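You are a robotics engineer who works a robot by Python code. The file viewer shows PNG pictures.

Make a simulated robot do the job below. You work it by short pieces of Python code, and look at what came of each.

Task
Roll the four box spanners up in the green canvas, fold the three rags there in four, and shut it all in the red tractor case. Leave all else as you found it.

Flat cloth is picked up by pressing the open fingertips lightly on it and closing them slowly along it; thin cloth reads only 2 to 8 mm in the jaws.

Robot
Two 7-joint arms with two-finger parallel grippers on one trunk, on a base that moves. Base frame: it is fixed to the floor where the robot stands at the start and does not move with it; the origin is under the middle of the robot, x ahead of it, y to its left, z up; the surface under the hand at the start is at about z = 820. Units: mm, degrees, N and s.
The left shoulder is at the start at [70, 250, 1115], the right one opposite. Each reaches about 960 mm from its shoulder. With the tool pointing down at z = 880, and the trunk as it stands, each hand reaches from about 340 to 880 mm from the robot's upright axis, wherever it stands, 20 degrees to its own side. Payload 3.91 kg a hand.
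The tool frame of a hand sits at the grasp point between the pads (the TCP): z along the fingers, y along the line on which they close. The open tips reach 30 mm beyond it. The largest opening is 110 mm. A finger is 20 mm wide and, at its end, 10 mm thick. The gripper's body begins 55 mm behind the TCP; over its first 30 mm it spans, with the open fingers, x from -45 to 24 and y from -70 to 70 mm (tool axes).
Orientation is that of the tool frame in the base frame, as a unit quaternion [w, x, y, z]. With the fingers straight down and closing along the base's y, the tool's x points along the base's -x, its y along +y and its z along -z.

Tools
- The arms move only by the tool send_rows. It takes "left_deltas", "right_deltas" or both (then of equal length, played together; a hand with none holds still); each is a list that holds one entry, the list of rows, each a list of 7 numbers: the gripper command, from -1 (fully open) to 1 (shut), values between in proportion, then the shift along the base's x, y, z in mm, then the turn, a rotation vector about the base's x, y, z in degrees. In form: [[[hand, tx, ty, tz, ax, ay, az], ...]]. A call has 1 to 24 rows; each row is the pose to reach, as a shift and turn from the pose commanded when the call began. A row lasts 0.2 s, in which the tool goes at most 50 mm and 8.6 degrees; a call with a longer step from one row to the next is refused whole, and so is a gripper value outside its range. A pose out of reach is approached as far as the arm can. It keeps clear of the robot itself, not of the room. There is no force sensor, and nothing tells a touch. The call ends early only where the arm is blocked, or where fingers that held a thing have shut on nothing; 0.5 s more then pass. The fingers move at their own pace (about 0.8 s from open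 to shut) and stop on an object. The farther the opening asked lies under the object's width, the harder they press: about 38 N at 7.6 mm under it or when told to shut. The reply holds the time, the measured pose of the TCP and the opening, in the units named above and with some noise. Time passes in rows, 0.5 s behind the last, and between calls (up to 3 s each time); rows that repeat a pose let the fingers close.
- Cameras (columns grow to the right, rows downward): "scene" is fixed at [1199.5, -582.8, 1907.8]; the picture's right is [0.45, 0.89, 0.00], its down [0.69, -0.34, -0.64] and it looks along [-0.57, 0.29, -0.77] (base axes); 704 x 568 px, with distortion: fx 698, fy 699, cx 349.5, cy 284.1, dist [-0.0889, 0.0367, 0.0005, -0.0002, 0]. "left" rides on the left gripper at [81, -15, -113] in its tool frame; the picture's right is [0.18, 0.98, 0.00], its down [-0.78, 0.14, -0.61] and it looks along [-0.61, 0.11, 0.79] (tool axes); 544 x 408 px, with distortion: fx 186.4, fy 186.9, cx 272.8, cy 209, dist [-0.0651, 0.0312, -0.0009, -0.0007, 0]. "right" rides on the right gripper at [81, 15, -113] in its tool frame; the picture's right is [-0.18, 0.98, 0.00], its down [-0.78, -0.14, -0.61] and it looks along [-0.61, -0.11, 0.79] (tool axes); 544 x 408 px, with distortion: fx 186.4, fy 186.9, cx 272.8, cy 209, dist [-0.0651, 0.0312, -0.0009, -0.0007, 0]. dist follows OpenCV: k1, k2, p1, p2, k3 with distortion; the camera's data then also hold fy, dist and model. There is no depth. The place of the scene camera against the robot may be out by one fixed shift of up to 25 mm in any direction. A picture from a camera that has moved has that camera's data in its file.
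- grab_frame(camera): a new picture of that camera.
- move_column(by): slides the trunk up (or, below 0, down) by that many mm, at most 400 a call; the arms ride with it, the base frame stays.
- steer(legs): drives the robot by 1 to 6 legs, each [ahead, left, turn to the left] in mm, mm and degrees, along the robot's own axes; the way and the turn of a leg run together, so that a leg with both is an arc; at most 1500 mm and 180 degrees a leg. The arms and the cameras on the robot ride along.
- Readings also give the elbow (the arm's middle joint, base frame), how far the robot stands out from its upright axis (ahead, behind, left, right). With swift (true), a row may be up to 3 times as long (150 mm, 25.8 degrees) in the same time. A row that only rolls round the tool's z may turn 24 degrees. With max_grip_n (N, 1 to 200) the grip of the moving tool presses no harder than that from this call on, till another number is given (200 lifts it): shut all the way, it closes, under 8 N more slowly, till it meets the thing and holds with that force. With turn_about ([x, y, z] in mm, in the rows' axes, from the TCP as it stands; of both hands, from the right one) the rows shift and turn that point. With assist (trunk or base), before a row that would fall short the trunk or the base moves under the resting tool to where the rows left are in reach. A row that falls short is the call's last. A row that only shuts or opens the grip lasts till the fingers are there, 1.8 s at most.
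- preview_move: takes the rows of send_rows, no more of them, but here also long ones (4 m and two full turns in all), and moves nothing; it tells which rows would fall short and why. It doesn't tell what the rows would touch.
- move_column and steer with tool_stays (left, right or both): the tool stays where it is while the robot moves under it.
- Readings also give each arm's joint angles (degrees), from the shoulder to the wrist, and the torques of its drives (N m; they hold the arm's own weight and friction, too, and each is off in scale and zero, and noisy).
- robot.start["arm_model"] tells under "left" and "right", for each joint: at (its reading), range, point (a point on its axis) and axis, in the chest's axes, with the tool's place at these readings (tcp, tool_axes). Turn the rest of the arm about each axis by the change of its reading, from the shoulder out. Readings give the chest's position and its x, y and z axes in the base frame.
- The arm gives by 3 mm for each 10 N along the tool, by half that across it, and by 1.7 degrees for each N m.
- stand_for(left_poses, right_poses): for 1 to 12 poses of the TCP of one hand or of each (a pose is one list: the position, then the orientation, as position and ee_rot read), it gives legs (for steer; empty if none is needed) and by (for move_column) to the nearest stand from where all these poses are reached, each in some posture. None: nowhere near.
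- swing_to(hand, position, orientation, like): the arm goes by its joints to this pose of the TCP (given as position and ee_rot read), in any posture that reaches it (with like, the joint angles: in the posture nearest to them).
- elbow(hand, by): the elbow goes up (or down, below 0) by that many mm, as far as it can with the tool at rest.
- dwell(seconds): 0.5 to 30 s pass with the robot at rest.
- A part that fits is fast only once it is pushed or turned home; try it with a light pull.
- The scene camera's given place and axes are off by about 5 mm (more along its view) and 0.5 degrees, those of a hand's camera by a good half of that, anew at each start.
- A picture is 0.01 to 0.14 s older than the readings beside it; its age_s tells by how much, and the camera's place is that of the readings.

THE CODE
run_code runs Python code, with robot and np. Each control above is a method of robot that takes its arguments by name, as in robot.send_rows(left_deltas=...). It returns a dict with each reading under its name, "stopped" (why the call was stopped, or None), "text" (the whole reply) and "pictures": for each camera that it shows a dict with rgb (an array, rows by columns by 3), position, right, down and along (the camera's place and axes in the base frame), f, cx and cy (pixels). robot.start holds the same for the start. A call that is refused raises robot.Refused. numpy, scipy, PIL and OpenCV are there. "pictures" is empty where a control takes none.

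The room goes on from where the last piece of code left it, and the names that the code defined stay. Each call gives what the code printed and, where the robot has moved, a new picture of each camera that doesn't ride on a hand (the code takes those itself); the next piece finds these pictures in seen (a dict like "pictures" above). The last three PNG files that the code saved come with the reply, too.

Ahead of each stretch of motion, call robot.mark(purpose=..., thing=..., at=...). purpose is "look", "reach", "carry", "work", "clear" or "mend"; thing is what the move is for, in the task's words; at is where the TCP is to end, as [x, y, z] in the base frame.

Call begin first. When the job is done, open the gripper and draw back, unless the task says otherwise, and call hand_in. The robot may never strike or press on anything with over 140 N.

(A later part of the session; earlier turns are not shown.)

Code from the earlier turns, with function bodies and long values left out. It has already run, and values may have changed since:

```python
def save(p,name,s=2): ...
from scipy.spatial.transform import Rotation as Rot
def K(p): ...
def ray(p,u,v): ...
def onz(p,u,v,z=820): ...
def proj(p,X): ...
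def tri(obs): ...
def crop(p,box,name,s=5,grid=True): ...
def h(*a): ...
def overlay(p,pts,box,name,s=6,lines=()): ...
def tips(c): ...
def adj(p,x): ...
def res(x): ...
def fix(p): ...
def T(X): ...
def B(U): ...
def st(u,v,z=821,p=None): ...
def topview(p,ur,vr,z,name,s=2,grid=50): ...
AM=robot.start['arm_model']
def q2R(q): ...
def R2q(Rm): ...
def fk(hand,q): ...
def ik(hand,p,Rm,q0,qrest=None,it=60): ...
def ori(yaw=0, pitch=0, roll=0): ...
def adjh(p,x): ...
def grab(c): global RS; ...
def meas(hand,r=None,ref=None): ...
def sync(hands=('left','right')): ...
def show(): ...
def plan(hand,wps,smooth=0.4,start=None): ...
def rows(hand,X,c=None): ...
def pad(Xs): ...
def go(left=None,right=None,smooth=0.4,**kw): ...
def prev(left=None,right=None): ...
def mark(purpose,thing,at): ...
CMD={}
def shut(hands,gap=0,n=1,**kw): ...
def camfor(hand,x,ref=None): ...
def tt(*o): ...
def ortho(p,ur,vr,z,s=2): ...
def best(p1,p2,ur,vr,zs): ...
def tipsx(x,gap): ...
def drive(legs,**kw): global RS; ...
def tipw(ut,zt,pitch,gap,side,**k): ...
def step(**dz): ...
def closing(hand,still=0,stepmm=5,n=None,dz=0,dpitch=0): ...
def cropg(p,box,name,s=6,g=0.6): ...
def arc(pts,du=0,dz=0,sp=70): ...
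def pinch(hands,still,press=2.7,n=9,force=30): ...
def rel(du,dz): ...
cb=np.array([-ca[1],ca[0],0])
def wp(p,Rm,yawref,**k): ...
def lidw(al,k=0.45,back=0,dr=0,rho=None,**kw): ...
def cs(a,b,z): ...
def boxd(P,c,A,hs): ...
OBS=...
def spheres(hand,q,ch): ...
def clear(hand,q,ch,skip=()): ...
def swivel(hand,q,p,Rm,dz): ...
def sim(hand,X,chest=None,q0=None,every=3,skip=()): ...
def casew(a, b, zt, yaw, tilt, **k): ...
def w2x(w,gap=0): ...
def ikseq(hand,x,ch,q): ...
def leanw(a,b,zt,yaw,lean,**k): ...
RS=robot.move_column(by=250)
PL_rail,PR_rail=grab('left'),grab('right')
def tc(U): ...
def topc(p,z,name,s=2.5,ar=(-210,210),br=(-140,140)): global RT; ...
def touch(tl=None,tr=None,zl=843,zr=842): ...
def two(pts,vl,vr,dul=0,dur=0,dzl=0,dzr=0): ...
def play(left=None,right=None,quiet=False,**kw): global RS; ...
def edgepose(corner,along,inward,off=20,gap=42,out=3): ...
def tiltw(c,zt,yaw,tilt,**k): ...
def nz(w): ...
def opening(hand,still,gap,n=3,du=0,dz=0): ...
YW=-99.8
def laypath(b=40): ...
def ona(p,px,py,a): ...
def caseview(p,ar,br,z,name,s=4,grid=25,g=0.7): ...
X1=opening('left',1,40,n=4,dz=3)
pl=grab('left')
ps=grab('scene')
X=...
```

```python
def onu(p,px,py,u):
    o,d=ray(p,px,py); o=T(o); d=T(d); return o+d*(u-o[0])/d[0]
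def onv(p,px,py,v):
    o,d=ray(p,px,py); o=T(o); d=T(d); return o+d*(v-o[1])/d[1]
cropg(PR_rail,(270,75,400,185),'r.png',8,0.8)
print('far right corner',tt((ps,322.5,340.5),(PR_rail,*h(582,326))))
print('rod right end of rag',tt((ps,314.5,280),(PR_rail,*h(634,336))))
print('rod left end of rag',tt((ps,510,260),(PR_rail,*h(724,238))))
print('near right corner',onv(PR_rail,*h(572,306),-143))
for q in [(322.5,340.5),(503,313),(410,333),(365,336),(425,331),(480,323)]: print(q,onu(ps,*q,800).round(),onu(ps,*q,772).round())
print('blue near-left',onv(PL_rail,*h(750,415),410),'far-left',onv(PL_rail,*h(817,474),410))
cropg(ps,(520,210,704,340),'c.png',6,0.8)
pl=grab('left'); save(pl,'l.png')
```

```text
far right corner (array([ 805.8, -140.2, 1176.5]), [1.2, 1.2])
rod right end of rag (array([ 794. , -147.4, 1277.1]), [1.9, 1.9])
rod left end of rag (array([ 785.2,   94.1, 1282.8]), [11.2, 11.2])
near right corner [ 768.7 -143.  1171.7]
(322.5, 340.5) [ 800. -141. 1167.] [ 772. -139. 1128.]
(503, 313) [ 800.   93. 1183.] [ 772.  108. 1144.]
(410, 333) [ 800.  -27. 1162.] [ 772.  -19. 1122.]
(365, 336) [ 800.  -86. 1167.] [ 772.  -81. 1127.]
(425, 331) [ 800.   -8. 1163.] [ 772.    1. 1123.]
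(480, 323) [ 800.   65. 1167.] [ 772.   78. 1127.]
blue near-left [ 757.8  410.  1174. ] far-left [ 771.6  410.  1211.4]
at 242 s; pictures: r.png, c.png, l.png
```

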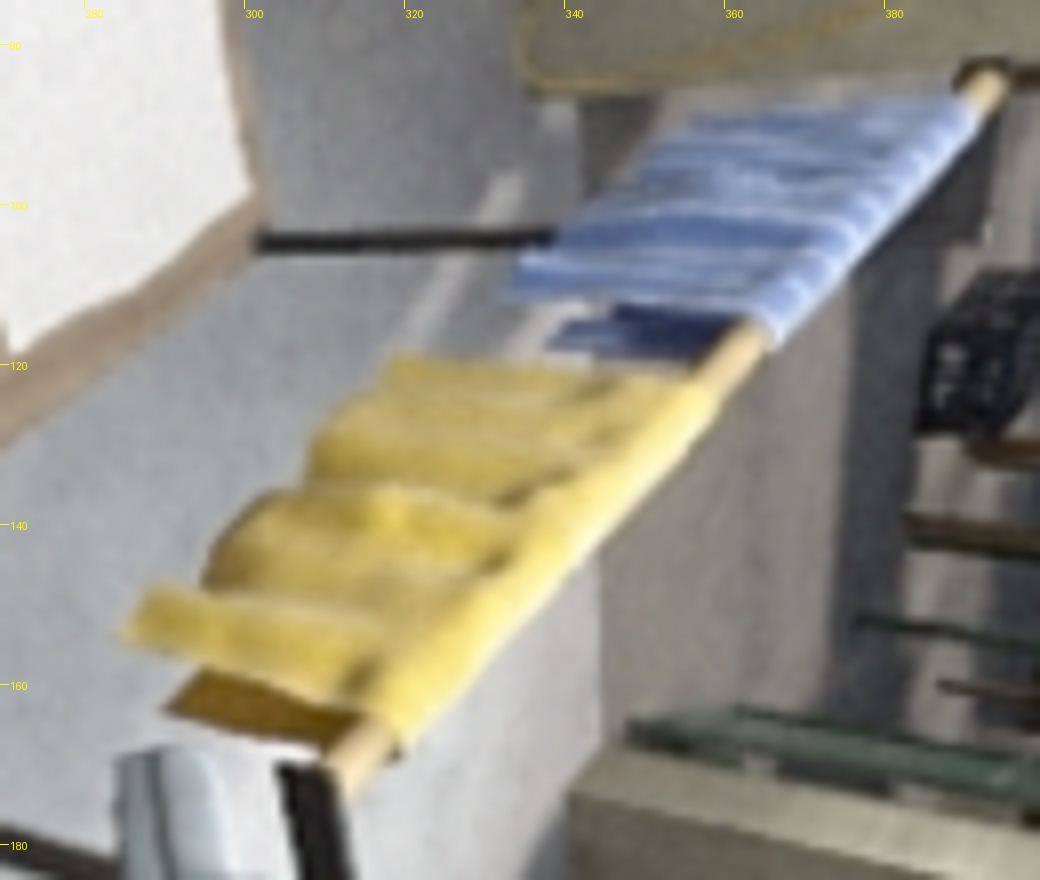

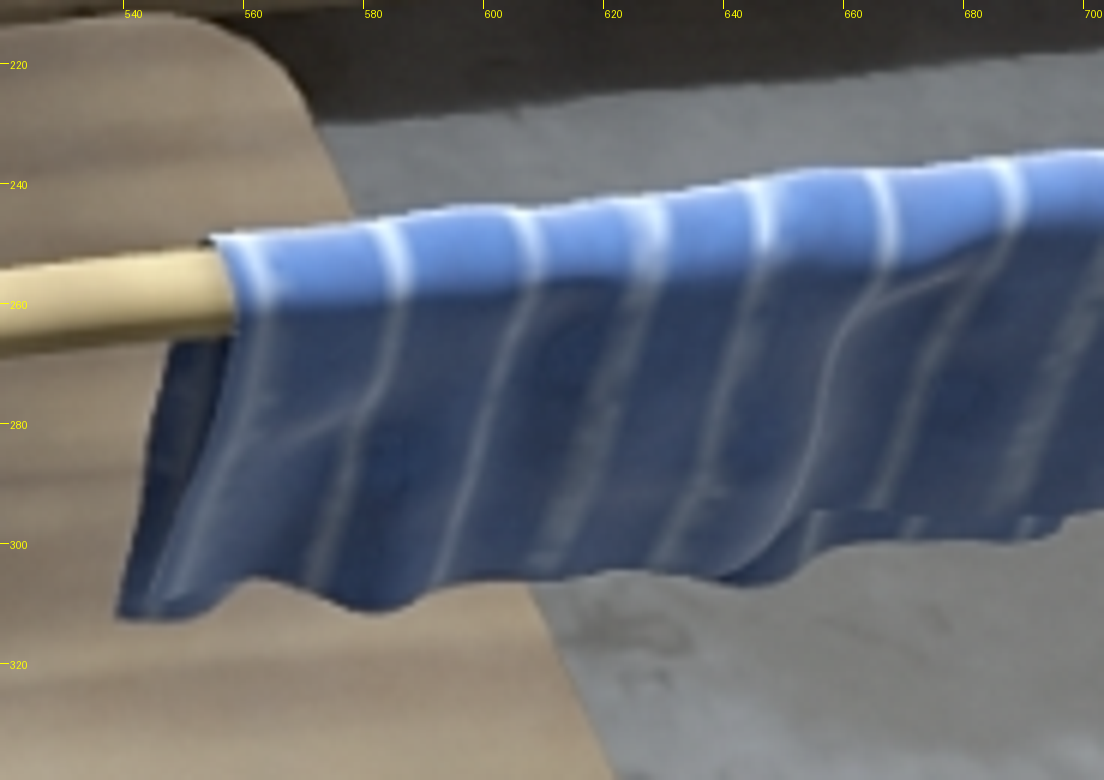

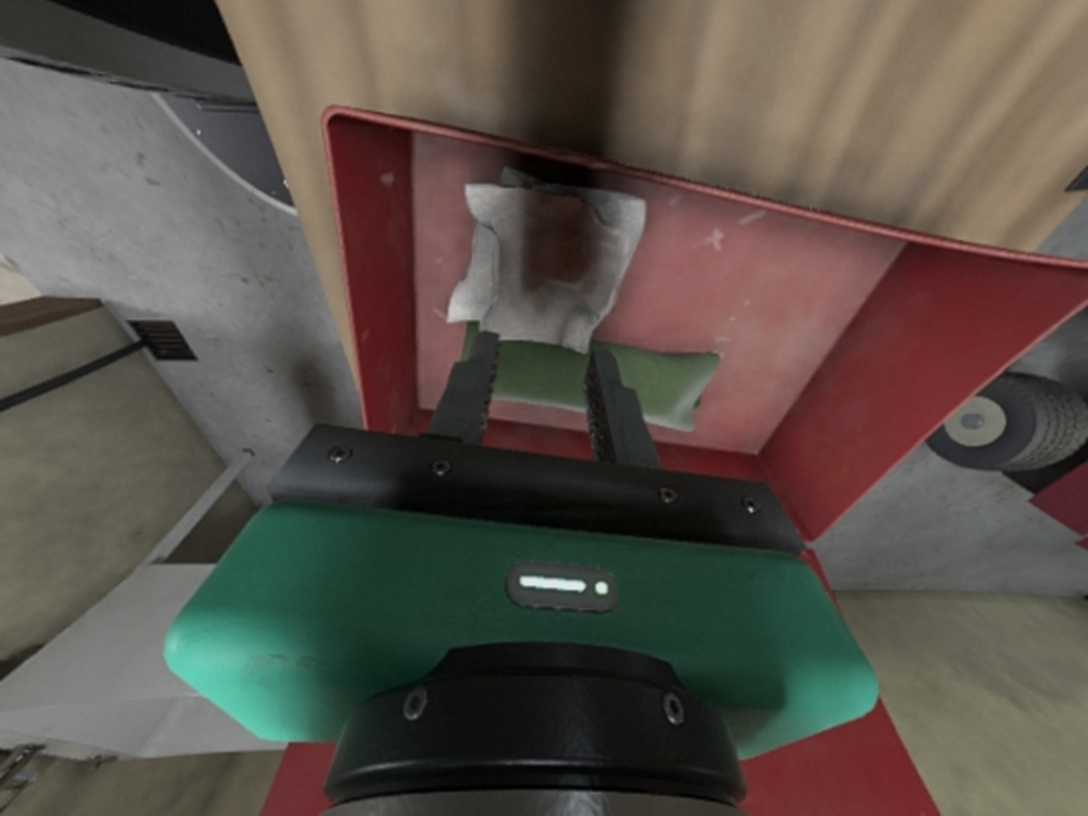

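```python
def Rz(d): return Rot.from_euler('z',d,degrees=True).as_matrix()
def sph2(hand,q,ch,hd):
    sp=spheres(hand,q,np.zeros(3)); P=np.array([s[0] for s in sp])@Rz(hd).T+ch
    return P,np.array([s[1] for s in sp]),[s[2] for s in sp]
def clear2(P,r,nm,skip=()):
    best=(1e9,)
    for k,(c,A,hs) in OBS.items():
        if k in skip: continue
        d=boxd(P,c,A,hs)-r; i=d.argmin()
        if d[i]<best[0]: best=(round(float(d[i])),k,nm[i])
    return best
def heading():
    return RS['base'][2]+18.6 if 'base' in RS else None
print([k for k in RS.keys()])
def sim2(XL,XR,ch,hd,qL,qR,every=0,skip=('yellow',)):
    ch=np.array(ch,float); n=max(len(x) for x in (XL,XR) if x is not None); q={'left':np.array(qL,float),'right':np.array(qR,float)}
    res={'left':[(1e9,),0,1e9],'right':[(1e9,),0,1e9],'self':(1e9,)}
    for i in range(n):
        S_={}; line=''
        for hand,X in(('left',XL),('right',XR)):
            e=0
            if X is not None:
                x=X[min(i,len(X)-1)]
                q[hand],e=ik(hand,Rz(-hd)@(x[:3]-ch),Rz(-hd)@ori(*x[3:6]),q[hand],it=25)
            S_[hand]=sph2(hand,q[hand],ch,hd); c=clear2(*S_[hand],skip)
            rng=np.array(AM[hand]['range']); mg=np.minimum(q[hand]-rng[:,0],rng[:,1]-q[hand])
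            if c[0]<res[hand][0][0]: res[hand][0]=c+(i,)
            res[hand][1]=max(res[hand][1],round(e)); res[hand][2]=min(res[hand][2],round(mg.min()))
            line+=f" {hand[0]} {q[hand].round()} e{round(e)} {c}"
        a,b=S_['left'],S_['right']; D=np.linalg.norm(a[0][:,None]-b[0][None],axis=2)-a[1][:,None]-b[1][None]
        k=np.unravel_index(D.argmin(),D.shape)
        if D[k]<res['self'][0]: res['self']=(round(float(D[k])),a[2][k[0]],b[2][k[1]],i)
        if every and (i%every==0 or i==n-1): print(i,line,round(float(D[k])))
    return res,q['left'],q['right']
def pair(c,ang,zt,sp_=190,tilt=0,**k):
    """both hands on a crease: centre c=(u,v), ang=0 crease along v (left hand at +v), tips at zt"""
    d=Rz(ang)@np.array([0,1,0.]); out=[]
    for s in (1,-1):
        out.append(tiltw(np.array([c[0],c[1],0])+s*sp_/2*d,zt,ang-90,tilt,**k))
    return out
import itertools
qL0=RS['left_joint angles']; qR0=RS['right_joint angles']
ch0=T(RS['chest position'])
# pick path from the present stand
def lin(ws,gap=0,n=4):
    xs=[w if isinstance(w,np.ndarray) else w2x(w,gap) for w in ws]; out=[]
    for a,b in zip(xs[:-1],xs[1:]):
        for t in np.arange(1,n+1)/n: out.append(a+(b-a)*t)
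    return np.array(out)
for cz in (1369,1440,1500):
    ch=np.array([ch0[0],ch0[1],cz]); dz=np.array([0,0,cz-ch0[2],0,0,0,0])
    P1=pair((790,-23),0,1330);P2=pair((790,-23),0,1265);P3=pair((740,-23),0,1390);P4=pair((560,-23),0,1380)
    XL=lin([CMD['left']+dz,dict(u=560,v=20,z=1330,yaw=-90,pitch=0,roll=0),P1[0],P2[0],P3[0],P4[0]]);XR=lin([CMD['right']+dz,dict(u=560,v=-330,z=1380,yaw=-70,pitch=0,roll=0),P1[1],P2[1],P3[1],P4[1]])
    r,qL1,qR1=sim2(XL,XR,ch,0,qL0,qR0,every=4,skip=('yellow','rod')); print(cz,r)
```

```text
['stopped', 'text', 'clock', 'left_position', 'left_ee_rot', 'left_finger_gap', 'left_joint angles', 'left_joint torques', 'left_elbow', 'right_position', 'right_ee_rot', 'right_finger_gap', 'right_joint angles', 'right_joint torques', 'right_elbow', "left joints allow a turn about the tool's z of", 'trunk travel left (down, up)', 'robot x, y, heading', 'stands out', 'chest position', 'chest axes', 'pictures']
0  l [  88.   -3. -101.   93.   88.  -79.   -1.] e0 (196, 'blue', 'elbow') r [ 123.   90. -100.  119.  -78.  110.  -98.] e0 (193, 'lid', 'body') 233
4  l [105.  23. -88.  90. 104. -98. -22.] e0 (181, 'blue', 'body') r [ 118.   45. -101.   95.  -69.   98.  -56.] e0 (190, 'brR', 'body') 142
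8  l [ 104.   10.  -91.   46.   99. -100.  -53.] e0 (141, 'blue', 'body') r [ 108.   10. -103.   47.  -70.   96.  -54.] e0 (118, 'brR', 'box') 39
12  l [102.  12. -91.  53.  99. -99. -49.] e0 (126, 'blue', 'body') r [ 108.   12. -103.   53.  -71.   93.  -51.] e0 (100, 'brR', 'box') 39
16  l [ 110.   19.  -87.   69.  105. -106.  -38.] e0 (210, 'blue', 'body') r [ 117.   19. -100.   69.  -66.   99.  -40.] e0 (195, 'brR', 'body') 39
19  l [ 112.   29.  -83.   98.  112. -104.  -18.] e0 (251, 'blue', 'body') r [122.  30. -97.  98. -61.  95. -22.] e0 (235, 'lid', 'upper') 39
1369 {'left': [(100, 'blue', 'body', 11), 0, 9], 'right': [(69, 'brR', 'box', 11), 0, 5], 'self': (39, 'flange', 'cam', 7)}
0  l [  87.   -3. -102.   93.   87.  -78.   -1.] e0 (221, 'blue', 'elbow') r [ 122.   91. -101.  120.  -80.  108.  -98.] e0 (246, 'lid', 'body') 233
4  l [101.  24. -92.  93. 101. -92. -21.] e0 (181, 'blue', 'body') r [ 113.   47. -104.   99.  -74.   91.  -54.] e0 (190, 'brR', 'body') 142
8  l [ 99.  12. -94.  52.  98. -94. -50.] e0 (141, 'blue', 'body') r [ 104.   12. -104.   52.  -72.   90.  -52.] e0 (118, 'brR', 'box') 39
12  l [ 98.  14. -94.  57.  98. -93. -48.] e0 (126, 'blue', 'body') r [ 103.   14. -105.   57.  -73.   88.  -49.] e0 (100, 'brR', 'box') 39
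16  l [106.  22. -90.  75. 103. -99. -36.] e0 (210, 'blue', 'body') r [ 113.   21. -102.   75.  -69.   92.  -38.] e0 (195, 'brR', 'body') 39
19  l [108.  31. -88. 103. 107. -97. -16.] e0 (251, 'blue', 'body') r [ 117.   31. -100.  104.  -66.   89.  -20.] e0 (242, 'brR', 'body') 39
1440 {'left': [(100, 'blue', 'body', 11), 0, 15], 'right': [(69, 'brR', 'box', 11), 0, 7], 'self': (39, 'flange', 'cam', 7)}
0  l [  86.   -3. -103.   92.   86.  -77.   -1.] e0 (229, 'brR', 'body') r [ 121.   92. -102.  121.  -81.  106.  -99.] e0 (291, 'lid', 'body') 233
4  l [ 98.  24. -96.  95.  97. -86. -20.] e0 (181, 'blue', 'body') r [ 109.   48. -107.  101.  -78.   85.  -53.] e0 (190, 'brR', 'body') 142
8  l [ 95.  13. -96.  54.  97. -89. -50.] e0 (141, 'blue', 'body') r [  99.   12. -106.   54.  -74.   85.  -50.] e0 (118, 'brR', 'box') 39
12  l [ 94.  15. -97.  58.  97. -88. -47.] e0 (126, 'blue', 'body') r [  99.   14. -106.   58.  -75.   83.  -48.] e0 (100, 'brR', 'box') 39
16  l [102.  23. -94.  79. 101. -94. -34.] e0 (210, 'blue', 'body') r [ 109.   22. -104.   79.  -72.   87.  -36.] e0 (195, 'brR', 'body') 39
19  l [104.  32. -93. 107. 103. -91. -16.] e0 (251, 'blue', 'body') r [ 113.   31. -103.  107.  -71.   84.  -18.] e0 (242, 'brR', 'body') 39
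1500 {'left': [(100, 'blue', 'body', 11), 0, 20], 'right': [(69, 'brR', 'box', 11), 0, 9], 'self': (39, 'flange', 'cam', 7)}
at 242 s; pictures: none, as the robot has not moved
```

```python
ch=ch0.copy()
P1=pair((790,-23),0,1330);P2=pair((790,-23),0,1265);P3=pair((740,-23),0,1380);P4=pair((580,-23),0,1340)
XL=lin([CMD['left'],dict(u=560,v=20,z=1330,yaw=-90,pitch=0,roll=0),P1[0],P2[0],P3[0],P4[0]]);XR=lin([CMD['right'],dict(u=560,v=-330,z=1340,yaw=-70,pitch=0,roll=0),P1[1],P2[1],P3[1],P4[1]])
r,qL1,qR1=sim2(XL,XR,ch,0,qL0,qR0,skip=('yellow','rod')); print(r)
def pairpath(ks,n=3):
    XL=[];XR=[]
    ks=np.array(ks,float)
    for a,b in zip(ks[:-1],ks[1:]):
        for t in np.arange(1,n+1)/n:
            k=a+(b-a)*t; p=pair(k[:2],k[2],k[3],tilt=k[4]); XL.append(w2x(p[0])); XR.append(w2x(p[1]))
    return np.array(XL),np.array(XR)
AC=12
def cpk(b,zt,tilt=0,a=None): 
    p=cs(AC if a is None else a,b,0); return [p[0],p[1],-99.8,zt,tilt]
out=[]
for hd in (-20,-30,-40,-50):
  for cu,cv in ((37,-23),(90,-23),(37,60),(100,80),(60,-90)):
    for cz in (1369,):
        ch=np.array([cu,cv,cz]); c=ch+Rz(hd)@np.array([580-ch0[0],-23-ch0[1],0])
        XL,XR=pairpath([[c[0],c[1],hd,1340+cz-ch0[2],0],[*cs(AC,120,0)[:2],-85,1200,0],cpk(95,1060),cpk(100,945),cpk(40,885),cpk(-10,835)])
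        r,qa,qb=sim2(XL,XR,ch,hd,qL1,qR1)
        print(hd,cu,cv,cz,r,qa.round(),qb.round())
```

```text
{'left': [(100, 'blue', 'body', 11), 0, 10], 'right': [(69, 'brR', 'box', 11), 0, 6], 'self': (39, 'flange', 'cam', 7)}
-20 37 -23 1369 {'left': [(0, 'brR', 'cam', 4), 0, 9], 'right': [(5, 'lid', 'fore', 14), 0, 8], 'self': (38, 'fore', 'wrist', 14)} [  64.  -14.  -99.   24.   81.  -67. -128.] [  87.   16. -139.   96. -101.   41.   76.]
-20 90 -23 1369 {'left': [(0, 'brR', 'cam', 4), 0, 15], 'right': [(6, 'lid', 'fore', 14), 0, 5], 'self': (39, 'flange', 'cam', 0)} [  65.   -8. -101.   43.   78.  -67. -113.] [  88.   18. -142.  105. -111.   40.   87.]
-20 37 60 1369 {'left': [(0, 'brR', 'cam', 4), 73, 1], 'right': [(7, 'lid', 'fore', 14), 0, 12], 'self': (27, 'box', 'cam', 13)} [  62.  -22.  -99.    3.   86.  -68. -139.] [  85.   28. -135.   94. -101.   43.   62.]
-20 100 80 1369 {'left': [(-36, 'wallL', 'flange', 14), 138, 1], 'right': [(4, 'lid', 'fore', 14), 0, 9], 'self': (39, 'flange', 'cam', 0)} [  60.  -22.  -97.    3.   84.  -65. -142.] [  85.   35. -138.  103. -110.   43.   68.]
-20 60 -90 1369 {'left': [(0, 'brR', 'cam', 4), 0, 16], 'right': [(14, 'lid', 'fore', 14), 0, 3], 'self': (39, 'flange', 'cam', 0)} [  66.    3. -101.   55.   76.  -67. -113.] [  89.    6. -144.   99. -103.   38.   90.]
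-30 37 -23 1369 {'left': [(0, 'brR', 'cam', 4), 0, 16], 'right': [(8, 'lid', 'fore', 14), 0, 9], 'self': (39, 'flange', 'cam', 0)} [  66.    6.  -99.   48.   79.  -66. -114.] [  86.    5. -138.   88.  -93.   42.   66.]
-30 90 -23 1369 {'left': [(0, 'brR', 'cam', 4), 0, 16], 'right': [(11, 'lid', 'fore', 14), 0, 5], 'self': (39, 'flange', 'cam', 0)} [  66.    8. -101.   59.   76.  -67. -103.] [  88.    7. -142.   97. -102.   39.   77.]
-30 37 60 1369 {'left': [(0, 'brR', 'cam', 4), 62, 10], 'right': [(13, 'lid', 'fore', 14), 0, 13], 'self': (20, 'box', 'cam', 14)} [  65.  -13.  -98.   19.   84.  -66. -128.] [  84.   15. -134.   86.  -93.   45.   54.]
-30 100 80 1369 {'left': [(0, 'brR', 'cam', 4), 0, 8], 'right': [(10, 'lid', 'fore', 14), 0, 11], 'self': (39, 'flange', 'cam', 0)} [  64.  -15.  -99.   23.   82.  -67. -118.] [  86.   22. -136.   96. -102.   43.   61.]
-30 60 -90 1369 {'left': [(0, 'brR', 'cam', 4), 0, 16], 'right': [(15, 'lid', 'fore', 14), 0, 4], 'self': (39, 'flange', 'cam', 0)} [  66.   18. -100.   67.   74.  -66. -104.] [  89.   -5. -143.   92.  -94.   38.   79.]
-40 37 -23 1369 {'left': [(0, 'brR', 'cam', 4), 0, 15], 'right': [(11, 'lid', 'fore', 14), 0, 9], 'self': (39, 'flange', 'cam', 0)} [  66.   22.  -99.   62.   78.  -65. -105.] [  85.   -6. -137.   79.  -86.   44.   56.]
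-40 90 -23 1369 {'left': [(-3, 'blue', 'elbow', 7), 0, 16], 'right': [(15, 'lid', 'fore', 14), 0, 7], 'self': (39, 'flange', 'cam', 0)} [  66.   22. -100.   71.   74.  -65.  -96.] [  88.   -4. -140.   90.  -93.   40.   66.]
-40 37 60 1369 {'left': [(0, 'brR', 'cam', 4), 0, 16], 'right': [(22, 'lid', 'fore', 14), 0, 15], 'self': (39, 'flange', 'cam', 0)} [  66.    7.  -97.   40.   82.  -66. -114.] [  83.    3. -132.   77.  -87.   47.   45.]
-40 100 80 1369 {'left': [(-4, 'blue', 'elbow', 7), 0, 16], 'right': [(18, 'lid', 'fore', 14), 0, 12], 'self': (39, 'flange', 'cam', 0)} [  66.    5.  -99.   47.   79.  -66. -104.] [  85.   10. -135.   88.  -95.   44.   52.]
-40 60 -90 1369 {'left': [(0, 'brR', 'cam', 4), 0, 15], 'right': [(13, 'lid', 'fore', 14), 0, 1], 'self': (39, 'flange', 'cam', 0)} [  66.   32. -101.   78.   73.  -64.  -97.] [  88.  -14. -141.   84.  -87.   40.   68.]
-50 37 -23 1369 {'left': [(0, 'brR', 'cam', 4), 0, 15], 'right': [(11, 'lid', 'fore', 14), 5, 1], 'self': (38, 'box', 'cam', 8)} [  66.   37. -100.   74.   77.  -62.  -98.] [  80.  -15. -132.   70.  -85.   50.   46.]
-50 90 -23 1369 {'left': [(-17, 'rod', 'elbow', 9), 0, 15], 'right': [(20, 'lid', 'fore', 14), 0, 1], 'self': (39, 'flange', 'cam', 0)} [  66.   36. -101.   81.   73.  -63.  -89.] [  86.  -14. -139.   82.  -86.   41.   55.]
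-50 37 60 1369 {'left': [(0, 'brR', 'cam', 4), 0, 15], 'right': [(38, 'wallL', 'body', 11), 0, 8], 'self': (39, 'flange', 'cam', 0)} [  67.   24.  -98.   56.   81.  -64. -104.] [  80.   -9. -132.   66.  -82.   50.   35.]
-50 100 80 1369 {'left': [(-25, 'blue', 'elbow', 8), 0, 16], 'right': [(30, 'lid', 'fore', 14), 0, 13], 'self': (39, 'flange', 'cam', 0)} [ 67.  21. -99.  62.  78. -65. -95.] [  83.   -1. -134.   79.  -88.   46.   42.]
-50 60 -90 1369 {'left': [(0, 'brR', 'cam', 4), 0, 15], 'right': [(-33, 'lid', 'fore', 14), 14, 1], 'self': (37, 'box', 'cam', 5)} [  66.   45. -103.   87.   73.  -60.  -91.] [  73.  -13. -123.   76. -101.   59.   57.]
at 242 s; pictures: none, as the robot has not moved
```

```python
P4=pair((580,-23),0,1340)
for hd,cu,cv,cz in [(-35,37,20,1369),(-40,37,40,1369),(-45,37,60,1369),(-45,37,40,1369),(-40,37,40,1430),(-45,37,60,1430),(-40,70,60,1430),(-45,70,90,1430)]:
    ch=np.array([cu,cv,cz]); c=ch+Rz(hd)@np.array([580-ch0[0],-23-ch0[1],0])
    XL,XR=pairpath([[c[0],c[1],hd,1340+cz-ch0[2],0],[*cs(-20,50,0)[:2],-90,1160,0],cpk(70,1040),cpk(100,945),cpk(40,885),cpk(-10,835)])
    r,qa,qb=sim2(XL,XR,ch,hd,qL1,qR1)
    XF=lin([XL[-1],casew(110,20,900,-150,0),casew(122,48,860,YW,0),casew(122,48,822,YW,0),casew(90,48,900,YW,0),casew(10,48,950,YW,0),casew(-85,48,870,YW,0)])
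    XRu=lin([XR[-1],casew(-100,10,1000,-189.8,0),casew(-300,0,1250,-189.8,0)])
    r2,qa2,qb2=sim2(XF,XRu,ch,hd,qa,qb)
    print(hd,cu,cv,cz,r,qa.round(),qb.round(),'\n    ',r2)
print(RS['stands out'],RS['robot x, y, heading'],ori(-90)[:,1],ori(-189.8)[:,1],cb)
```

```text
-35 37 20 1369 {'left': [(23, 'wallF', 'cam', 14), 0, 17], 'right': [(4, 'lid', 'fore', 14), 0, 15], 'self': (39, 'flange', 'cam', 0)} [  67.    6.  -99.   44.   81.  -66. -113.] [  83.    6. -132.   83.  -93.   47.   55.] 
     {'left': [(12, 'wallL', 'cam', 11), 0, 32], 'right': [(25, 'lid', 'fore', 0), 0, 6], 'self': (33, 'wrist', 'cam', 1)}
-40 37 40 1369 {'left': [(23, 'wallF', 'cam', 14), 0, 17], 'right': [(12, 'lid', 'fore', 14), 0, 16], 'self': (39, 'flange', 'cam', 0)} [  67.   11.  -98.   46.   81.  -66. -111.] [  82.    2. -131.   78.  -90.   48.   48.] 
     {'left': [(12, 'wallL', 'cam', 11), 0, 36], 'right': [(29, 'lid', 'fore', 0), 0, 10], 'self': (33, 'wrist', 'cam', 1)}
-45 37 60 1369 {'left': [(23, 'wallF', 'cam', 14), 0, 17], 'right': [(27, 'lid', 'fore', 14), 0, 15], 'self': (39, 'flange', 'cam', 0)} [  67.   16.  -98.   49.   82.  -65. -108.] [  80.   -2. -129.   72.  -87.   50.   40.] 
     {'left': [(12, 'wallL', 'cam', 11), 0, 39], 'right': [(38, 'lid', 'fore', 0), 0, 14], 'self': (33, 'wrist', 'cam', 1)}
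-45 37 40 1369 {'left': [(23, 'wallF', 'cam', 14), 0, 17], 'right': [(20, 'lid', 'fore', 14), 0, 12], 'self': (39, 'flange', 'cam', 0)} [  67.   19.  -99.   54.   81.  -65. -106.] [  81.   -3. -130.   73.  -87.   49.   43.] 
     {'left': [(12, 'wallL', 'cam', 11), 0, 39], 'right': [(34, 'lid', 'fore', 0), 0, 13], 'self': (33, 'wrist', 'cam', 1)}
-40 37 40 1430 {'left': [(23, 'wallF', 'cam', 14), 0, 19], 'right': [(24, 'lid', 'fore', 14), 0, 16], 'self': (39, 'flange', 'cam', 0)} [  61.    4.  -98.   31.   83.  -61. -119.] [  74.    1. -131.   69.  -92.   47.   44.] 
     {'left': [(12, 'wallL', 'cam', 11), 0, 31], 'right': [(38, 'lid', 'fore', 0), 0, 8], 'self': (33, 'wrist', 'cam', 1)}
-45 37 60 1430 {'left': [(23, 'wallF', 'cam', 14), 0, 19], 'right': [(38, 'wallL', 'body', 11), 0, 13], 'self': (39, 'flange', 'cam', 0)} [  62.    9.  -98.   35.   83.  -60. -115.] [  72.   -3. -129.   62.  -89.   48.   36.] 
     {'left': [(12, 'wallL', 'cam', 11), 0, 36], 'right': [(49, 'lid', 'fore', 0), 0, 12], 'self': (33, 'wrist', 'cam', 1)}
-40 70 60 1430 {'left': [(23, 'wallF', 'cam', 14), 0, 19], 'right': [(22, 'lid', 'fore', 14), 0, 16], 'self': (39, 'flange', 'cam', 0)} [  61.    2. -100.   33.   82.  -61. -114.] [  75.    6. -131.   75.  -96.   46.   47.] 
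     {'left': [(12, 'wallL', 'cam', 11), 0, 29], 'right': [(38, 'lid', 'fore', 0), 0, 3], 'self': (33, 'wrist', 'cam', 1)}
-45 70 90 1430 {'left': [(23, 'wallF', 'cam', 14), 0, 19], 'right': [(38, 'wallL', 'body', 11), 0, 18], 'self': (39, 'flange', 'cam', 0)} [  62.    4.  -99.   32.   83.  -61. -113.] [  74.    2. -129.   68.  -92.   47.   37.] 
     {'left': [(12, 'wallL', 'cam', 11), 0, 31], 'right': [(50, 'lid', 'fore', 0), 0, 8], 'self': (33, 'wrist', 'cam', 1)}
[520.0, 290.0, 320.0, 720.0] [25.1, -26.0, -18.5] [1. 0. 0.] [-0.2 -1.   0. ] [0.2 1.  0. ]
at 242 s; pictures: none, as the robot has not moved
```

```python
P1=pair((788,-23),0,1335)
XL=plan('left',[dict(u=490,v=-130,z=1200,yaw=-95,gap=50,sp=240),dict(u=600,v=30,z=1350,yaw=-90,gap=56,sp=240),dict(u=740,v=72,z=1375,sp=200),dict(**P1[0],sp=120)],smooth=0.6)
XR=plan('right',[dict(u=450,v=-500,z=1350,yaw=-60,t=0.9),dict(u=590,v=-300,z=1375,yaw=-85,gap=56,sp=220),dict(u=740,v=-135,z=1375,yaw=-90,sp=200),dict(**P1[1],sp=100)],smooth=0.6)
r,_,_=sim2(XL,XR,T(RS['chest position']),0,RS['left_joint angles'],RS['right_joint angles'],skip=()); print(r,len(XL),len(XR)); prev(XL,XR)
```

```text
{'left': [(143, 'rod', 'body', 17), 0, 11], 'right': [(139, 'brR', 'box', 20), 0, 1], 'self': (39, 'flange', 'cam', 20)} 19 22
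every row is in reach
at 242 s; pictures: scene
```

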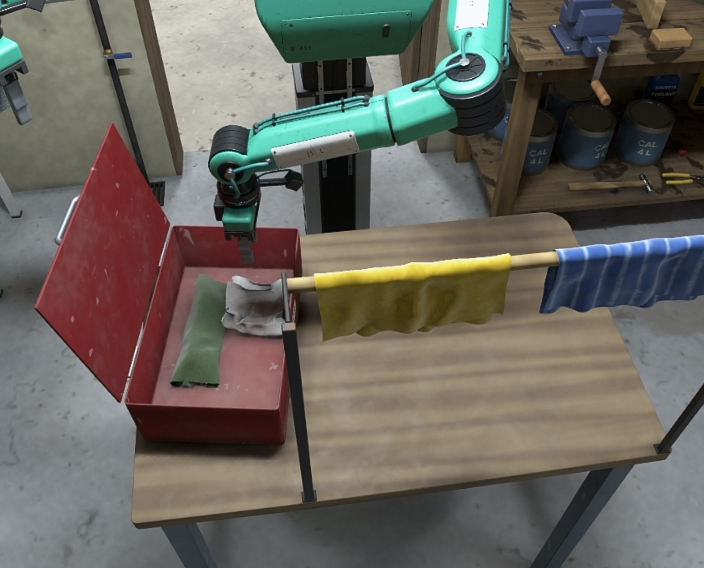

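```python
mark('reach','yellow rag',np.array([788,-23,1365]))
play(XL,XR)
ps=grab('scene'); pl=grab('left'); pr=grab('right'); save(pl,'l.png'); save(pr,'r.png')
PLy,PRy=pl,pr
```

```text
22 rows
left meas [ 787.6   72.4 1365.4  -90.1    0.3   -0.1   53.7] cmd [ 788.   72. 1365.  -90.    0.    0.   56.] 
   q [105.2, 10.0, -89.0, 47.4, 98.8, -102.7, -51.7] elbow [ 485.9  280.8 1474.9] tq [26.89, 2.55, 7.56, -2.06, -0.03, -0.22, 0.01]
right meas [ 787.3 -118.9 1365.7  -89.8    0.1    0.3   55.9] cmd [ 788. -118. 1365.  -90.    0.    0.   56.] 
   q [109.9, 11.2, -100.3, 49.0, -71.2, 97.8, -52.7] elbow [ 478.1 -326.7 1501. ] tq [29.83, 1.3, 7.62, -2.52, -0.09, -0.21, -0.03]
t 247.4 chest [  40.2  -19.5 1369.9] base [25.1, -26.0, -18.5]
at 247 s; pictures: scene, l.png, r.png
```

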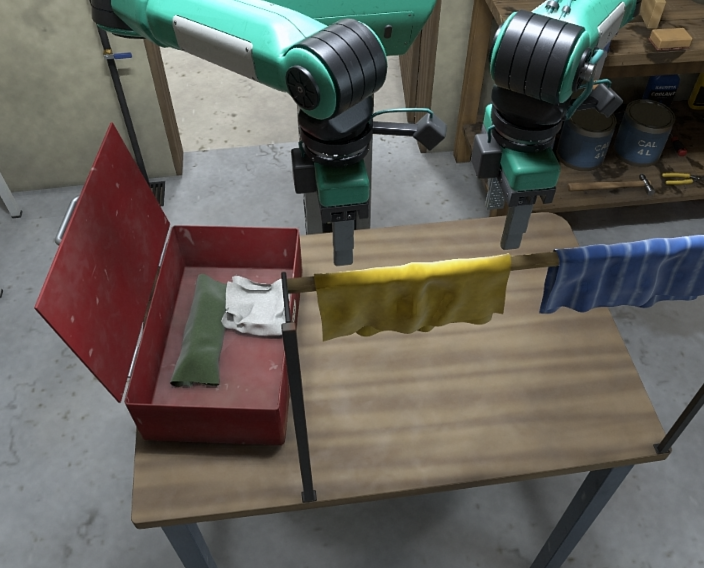

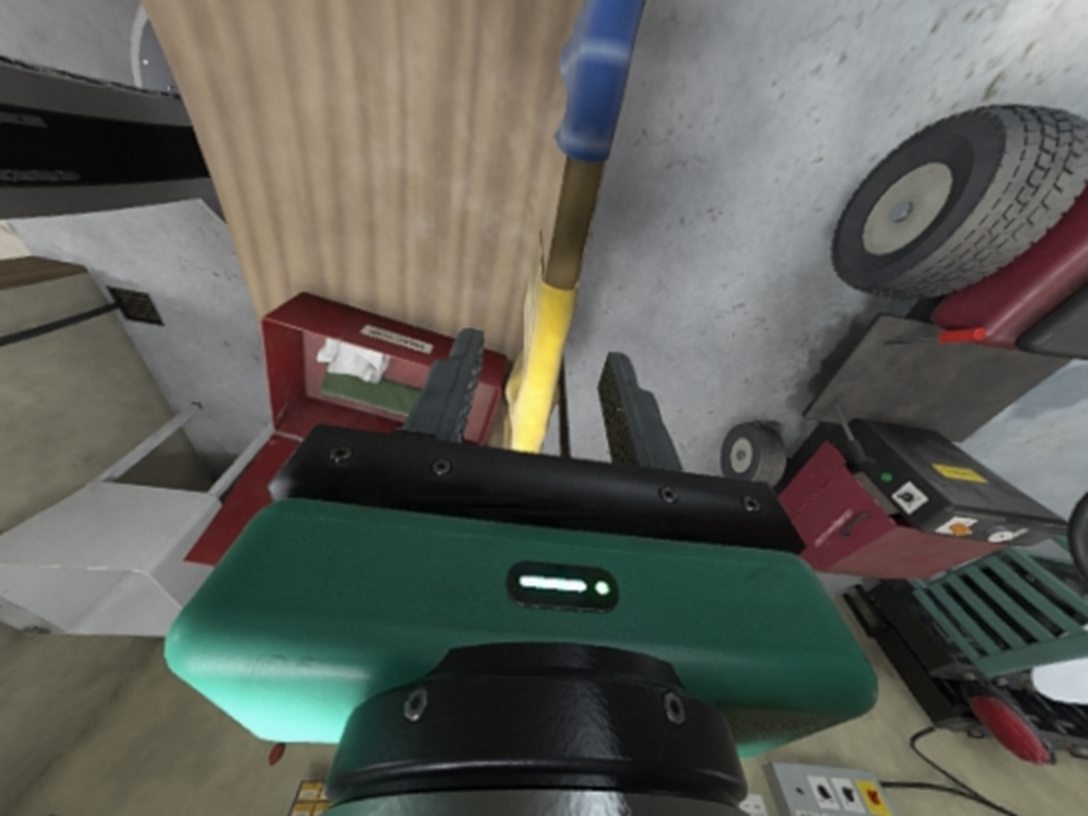

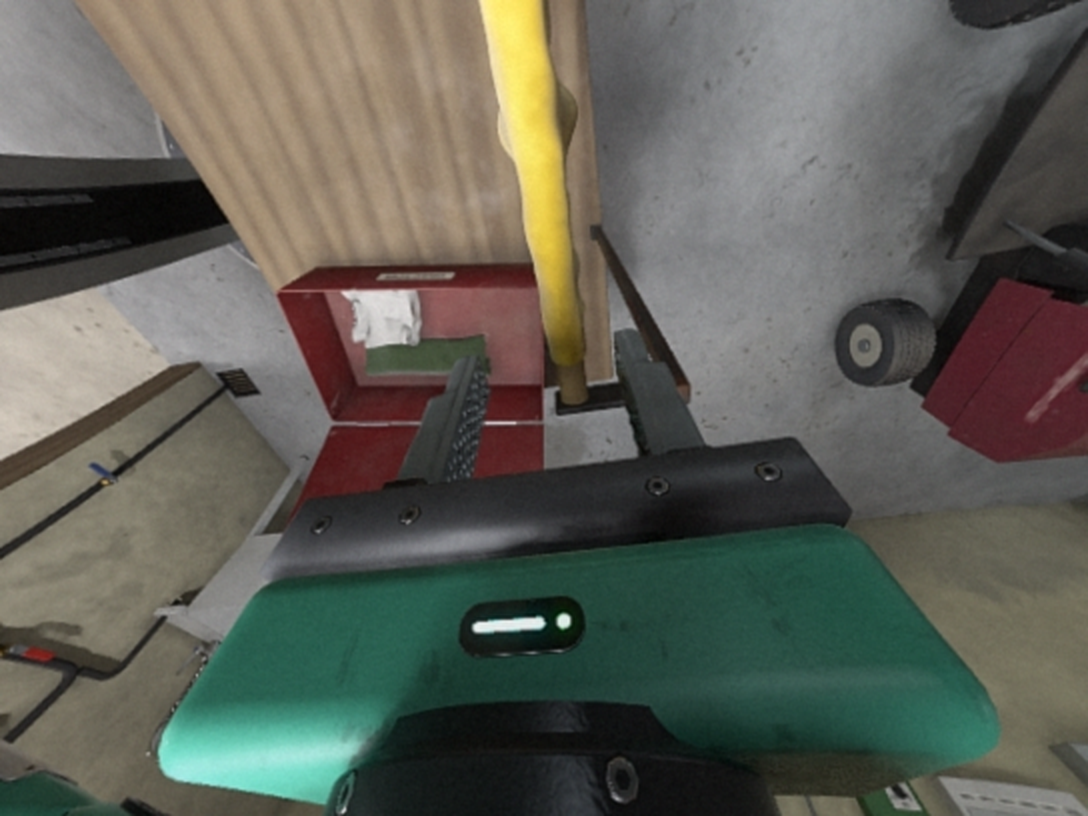

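```python
cropg(pl,(245,55,325,235),'l.png',6,0.8); cropg(pr,(245,100,345,215),'r.png',8,0.8)
print('L yellow end',tt((ps,510.5,256),(pl,*h(559,289))))
print('L blue end',tt((ps,556.5,250.5),(pl,*h(585,159))))
print('R yellow end',tt((ps,314,276),(pr,*h(567,366))))
print('R rod end',tt((ps,288,284.5),(pr,*h(574,403))))
print('R rod end (old right)',tt((PR_rail,310.5,171.5),(pr,*h(574,403))))
print('R yellow end (old right)',tt((PR_rail,319,167),(pr,*h(567,366))))
for z in (1270,1280):
    print(z,'L',[T(onz(pl,*h(*q),z)).round(1) for q in [(546,280),(577,284),(566,165),(603,169),(519,420),(549,424)]])
    print(z,'R',[T(onz(pr,*h(*q),z)).round(1) for q in [(558,385),(586,382),(541,310),(578,305)]])
```

```text
L yellow end (array([ 793. ,   86.8, 1284.4]), [0.2, 0.2])
L blue end (array([ 792.5,  145. , 1284.8]), [1.1, 1.1])
R yellow end (array([ 792.7, -147.7, 1286.9]), [2.1, 2.1])
R rod end (array([ 793.7, -178.8, 1279.4]), [3.2, 3.2])
R rod end (old right) (array([ 788.7, -180. , 1278.4]), [3.8, 3.8])
R yellow end (old right) (array([ 790.7, -150.4, 1284.7]), [0.9, 0.9])
1270 L [array([ 786.2,   85.8, 1270. ]), array([ 803.9,   86.8, 1270. ]), array([ 786. ,  141.4, 1270. ]), array([ 803.8,  143.1, 1270. ]), array([ 784.6,  -16.3, 1270. ]), array([ 806.6,  -16. , 1270. ])]
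1270 R [array([ 783. , -172.6, 1270. ]), array([ 801.3, -173.5, 1270. ]), array([ 781.5, -120.4, 1270. ]), array([ 802.8, -121.2, 1270. ])]
1280 L [array([ 785.7,   89. , 1280. ]), array([ 802.5,   89.9, 1280. ]), array([ 785.5,  142. , 1280. ]), array([ 802.5,  143.5, 1280. ]), array([ 784.2,   -8.3, 1280. ]), array([ 805.1,   -8. , 1280. ])]
1280 R [array([ 783.7, -166.1, 1280. ]), array([ 801.2, -167. , 1280. ]), array([ 782.3, -116.5, 1280. ]), array([ 802.6, -117.3, 1280. ])]
at 247 s; pictures: l.png, r.png
```

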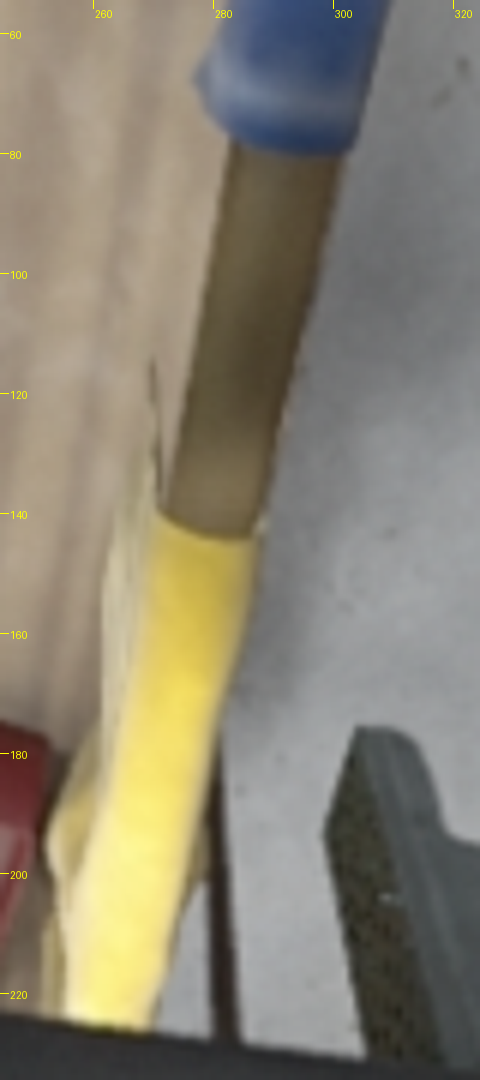

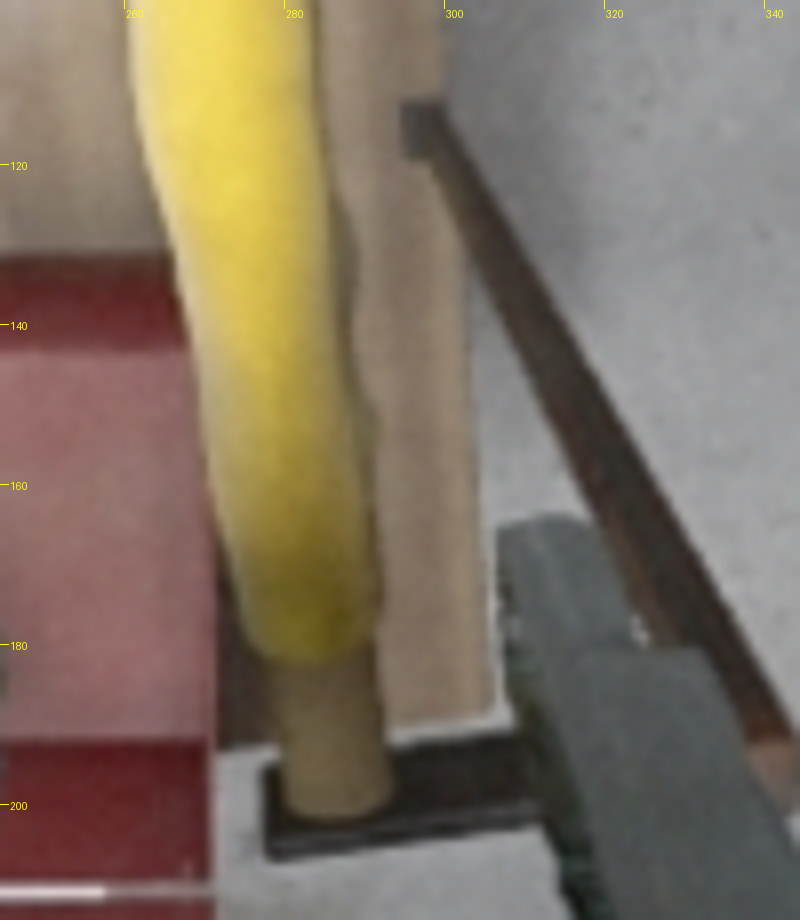

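```python
mark('reach','yellow rag',np.array([793,-30,1296]))
go([dict(u=794.8,v=64.5,z=1335,gap=42,sp=90),dict(z=1296,gap=38,sp=70)],[dict(u=792.6,v=-123,z=1335,gap=42,sp=90),dict(z=1296,gap=38,sp=70)],smooth=0.3)
ps=grab('scene'); pl=grab('left'); pr=grab('right')
cropg(pl,(215,95,345,235),'l.png',6,0.8); cropg(pr,(215,95,345,235),'r.png',6,0.8); cropg(ps,(290,200,560,350),'c.png',4,0.8)
print('L yellow end',tt((PLy,*h(559,289)),(ps,510.5,256)))
```

```text
7 rows
left meas [ 794.3   64.2 1296.3  -90.2    0.1   -0.1   38.8] cmd [ 794.8   64.5 1296.   -90.     0.     0.    38. ] 
   q [100.4, 10.6, -91.0, 50.4, 97.3, -96.9, -50.1] elbow [ 492.7  285.  1441. ] tq [26.8, 1.87, 7.74, -2.21, 0.03, 0.03, 0.07]
right meas [ 791.5 -123.3 1296.1  -89.6    0.2   -0.1   37.1] cmd [ 792.6 -123.  1296.   -90.     0.     0.    38. ] 
   q [105.1, 13.1, -101.6, 53.1, -73.6, 92.5, -51.3] elbow [ 484.9 -340.1 1469. ] tq [30.12, 1.24, 8.01, -2.59, -0.04, -0.19, -0.03]
t 249.1 chest [  40.2  -19.6 1369.7] base [25.1, -26.0, -18.5]
L yellow end (array([ 793. ,   86.8, 1284.4]), [0.2, 0.2])
at 249 s; pictures: scene, l.png, r.png, c.png
```

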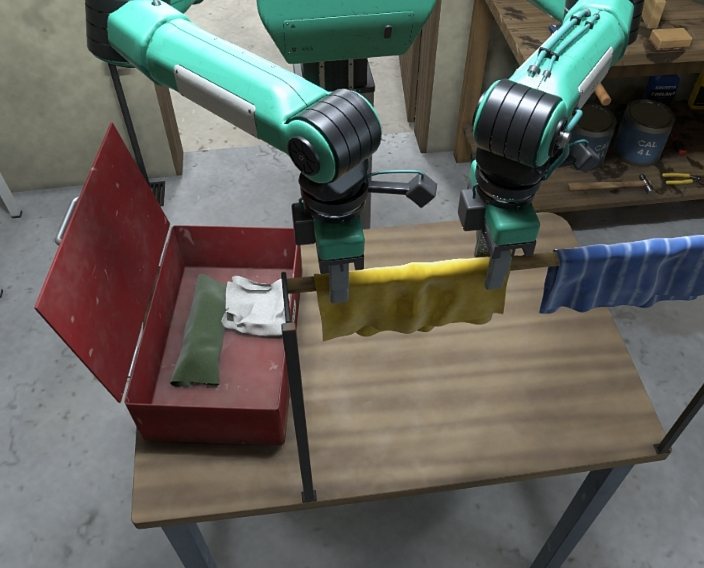

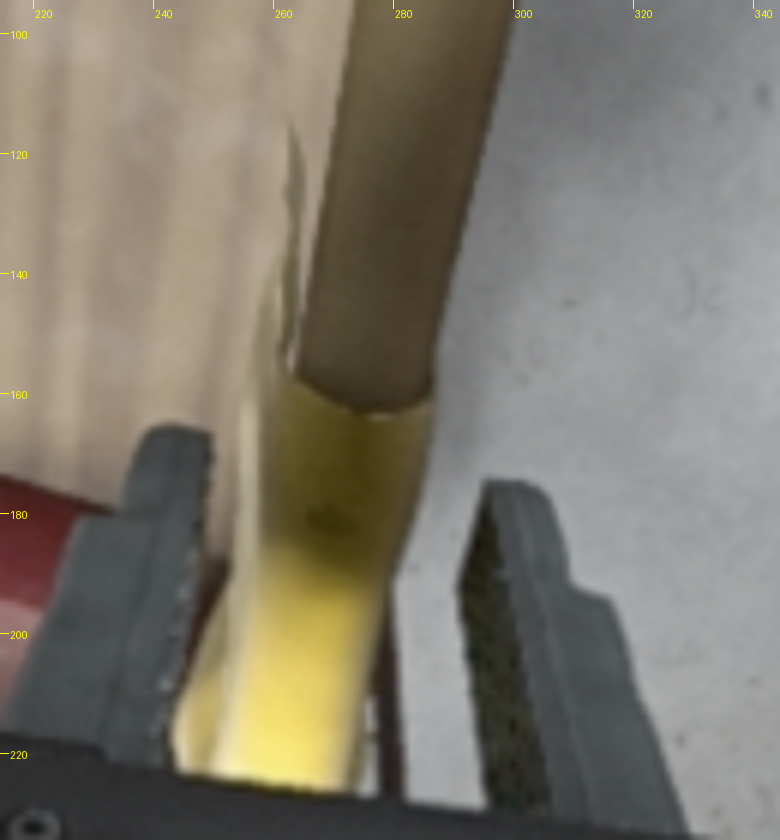

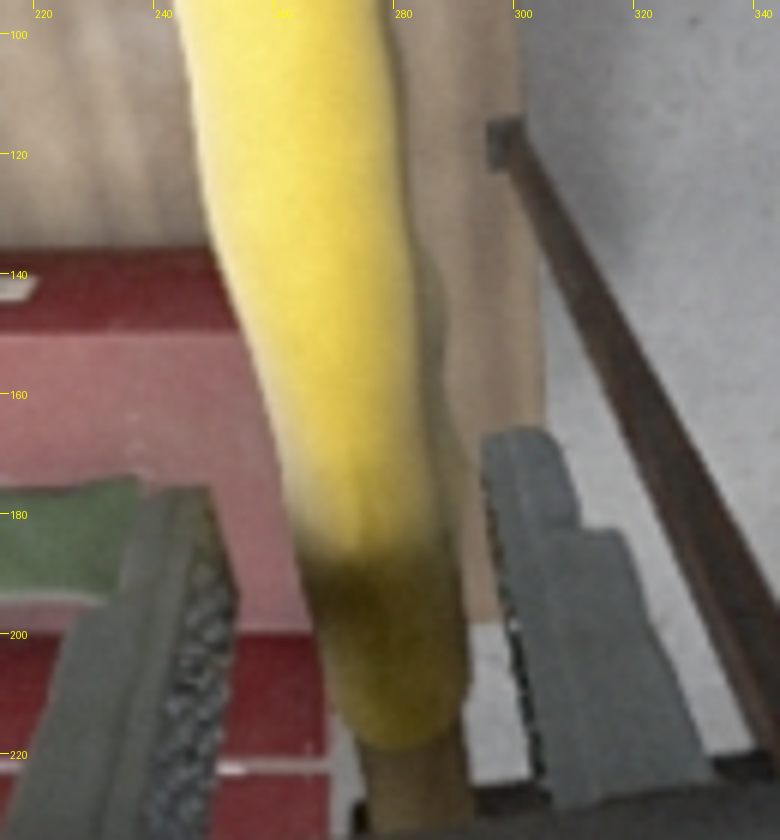

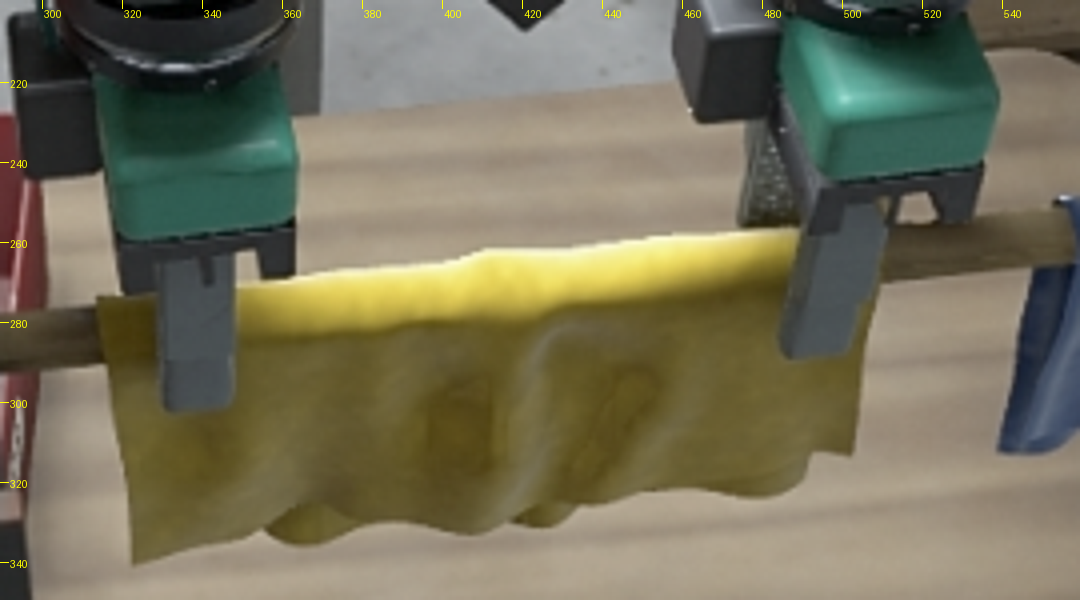

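```python
print(tt((PLy,279.2,144.3),(pl,275.5,163.3)), tt((PRy,283.2,182.5),(pr,280,219.5)))
print([T(onz(pl,*q,1275)).round(1) for q in [(265.5,150),(287,152),(272.5,100),(298.5,100)]])
print([T(onz(pr,*q,1275)).round(1) for q in [(264.5,190),(290.5,188),(275,225),(292.5,224)]])
```

```text
(array([ 793.9,   84.7, 1277.8]), [0.2, 0.2]) (array([ 791.2, -148.6, 1288.1]), [0.3, 0.3])
[array([ 785. ,   92.7, 1275. ]), array([ 801.3,   94. , 1275. ]), array([ 784.4,  126.5, 1275. ]), array([ 801. ,  129.5, 1275. ])]
[array([ 781.8, -125.6, 1275. ]), array([ 803.3, -127.4, 1275. ]), array([ 783.7, -166.2, 1275. ]), array([ 800.4, -167.8, 1275. ])]
at 249 s; pictures: none, as the robot has not moved
```

```python
mark('reach','yellow rag',np.array([793,-30,1296]))
X={hd:np.array([[*CMD[hd][:6],g] for g in (26,0)]) for hd in ('left','right')}
play(**X,max_grip_n=6)
print(RS['text'][:600])
pl=grab('left'); pr=grab('right')
cropg(pl,(215,95,345,235),'l.png',6,0.6); cropg(pr,(215,95,345,235),'r.png',6,0.6)
```

```text
2 rows
left meas [ 793.1   64.6 1296.3  -89.8    0.3   -0.1   20.4] cmd [ 794.8   64.5 1296.   -90.     0.     0.     0. ] 
   q [100.4, 10.7, -90.9, 50.7, 97.4, -97.2, -49.5] elbow [ 492.5  286.2 1441. ] tq [26.69, 2.45, 7.67, -3.44, -0.92, 0.76, 0.19]
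right meas [ 793.7 -123.  1296.3  -90.    -0.3   -0.1   20.7] cmd [ 792.6 -123.  1296.   -90.     0.     0.     0. ] 
   q [105.2, 13.3, -101.6, 53.4, -73.9, 91.9, -51.0] elbow [ 485.2 -341.2 1468.9] tq [29.75, 0.84, 7.92, -0.49, 0.72, 1.21, 0.05]
t 250.7 chest [  41.1  -19.1 1369.5] base [25.2, -26.0, -18.5]
clock: 250.7
left_position: [772.3, -191.8, 1296.3]
left_ee_rot: [-0.002, 0.811, 0.585, -0.002]
left_finger_gap: 20.4
left_joint angles: [100.4, 10.7, -90.9, 50.7, 97.4, -97.2, -49.5]
left_joint torques: [26.69, 2.45, 7.67, -3.44, -0.92, 0.76, 0.19]
left_elbow: [558.1, 114.2, 1441.0]
right_position: [713.0, -369.7, 1296.3]
right_ee_rot: [0.003, 0.812, 0.584, 0.001]
right_finger_gap: 20.7
right_joint angles: [105.2, 13.3, -101.6, 53.4, -73.9, 91.9, -51.0]
right_joint torques: [29.75, 0.84, 7.92, -0.49, 0.72, 1.21, 0.05]
right_elbow: [351.0, -478.1, 1468.9]
left joints allow a turn about the too
at 251 s; pictures: scene, l.png, r.png
```

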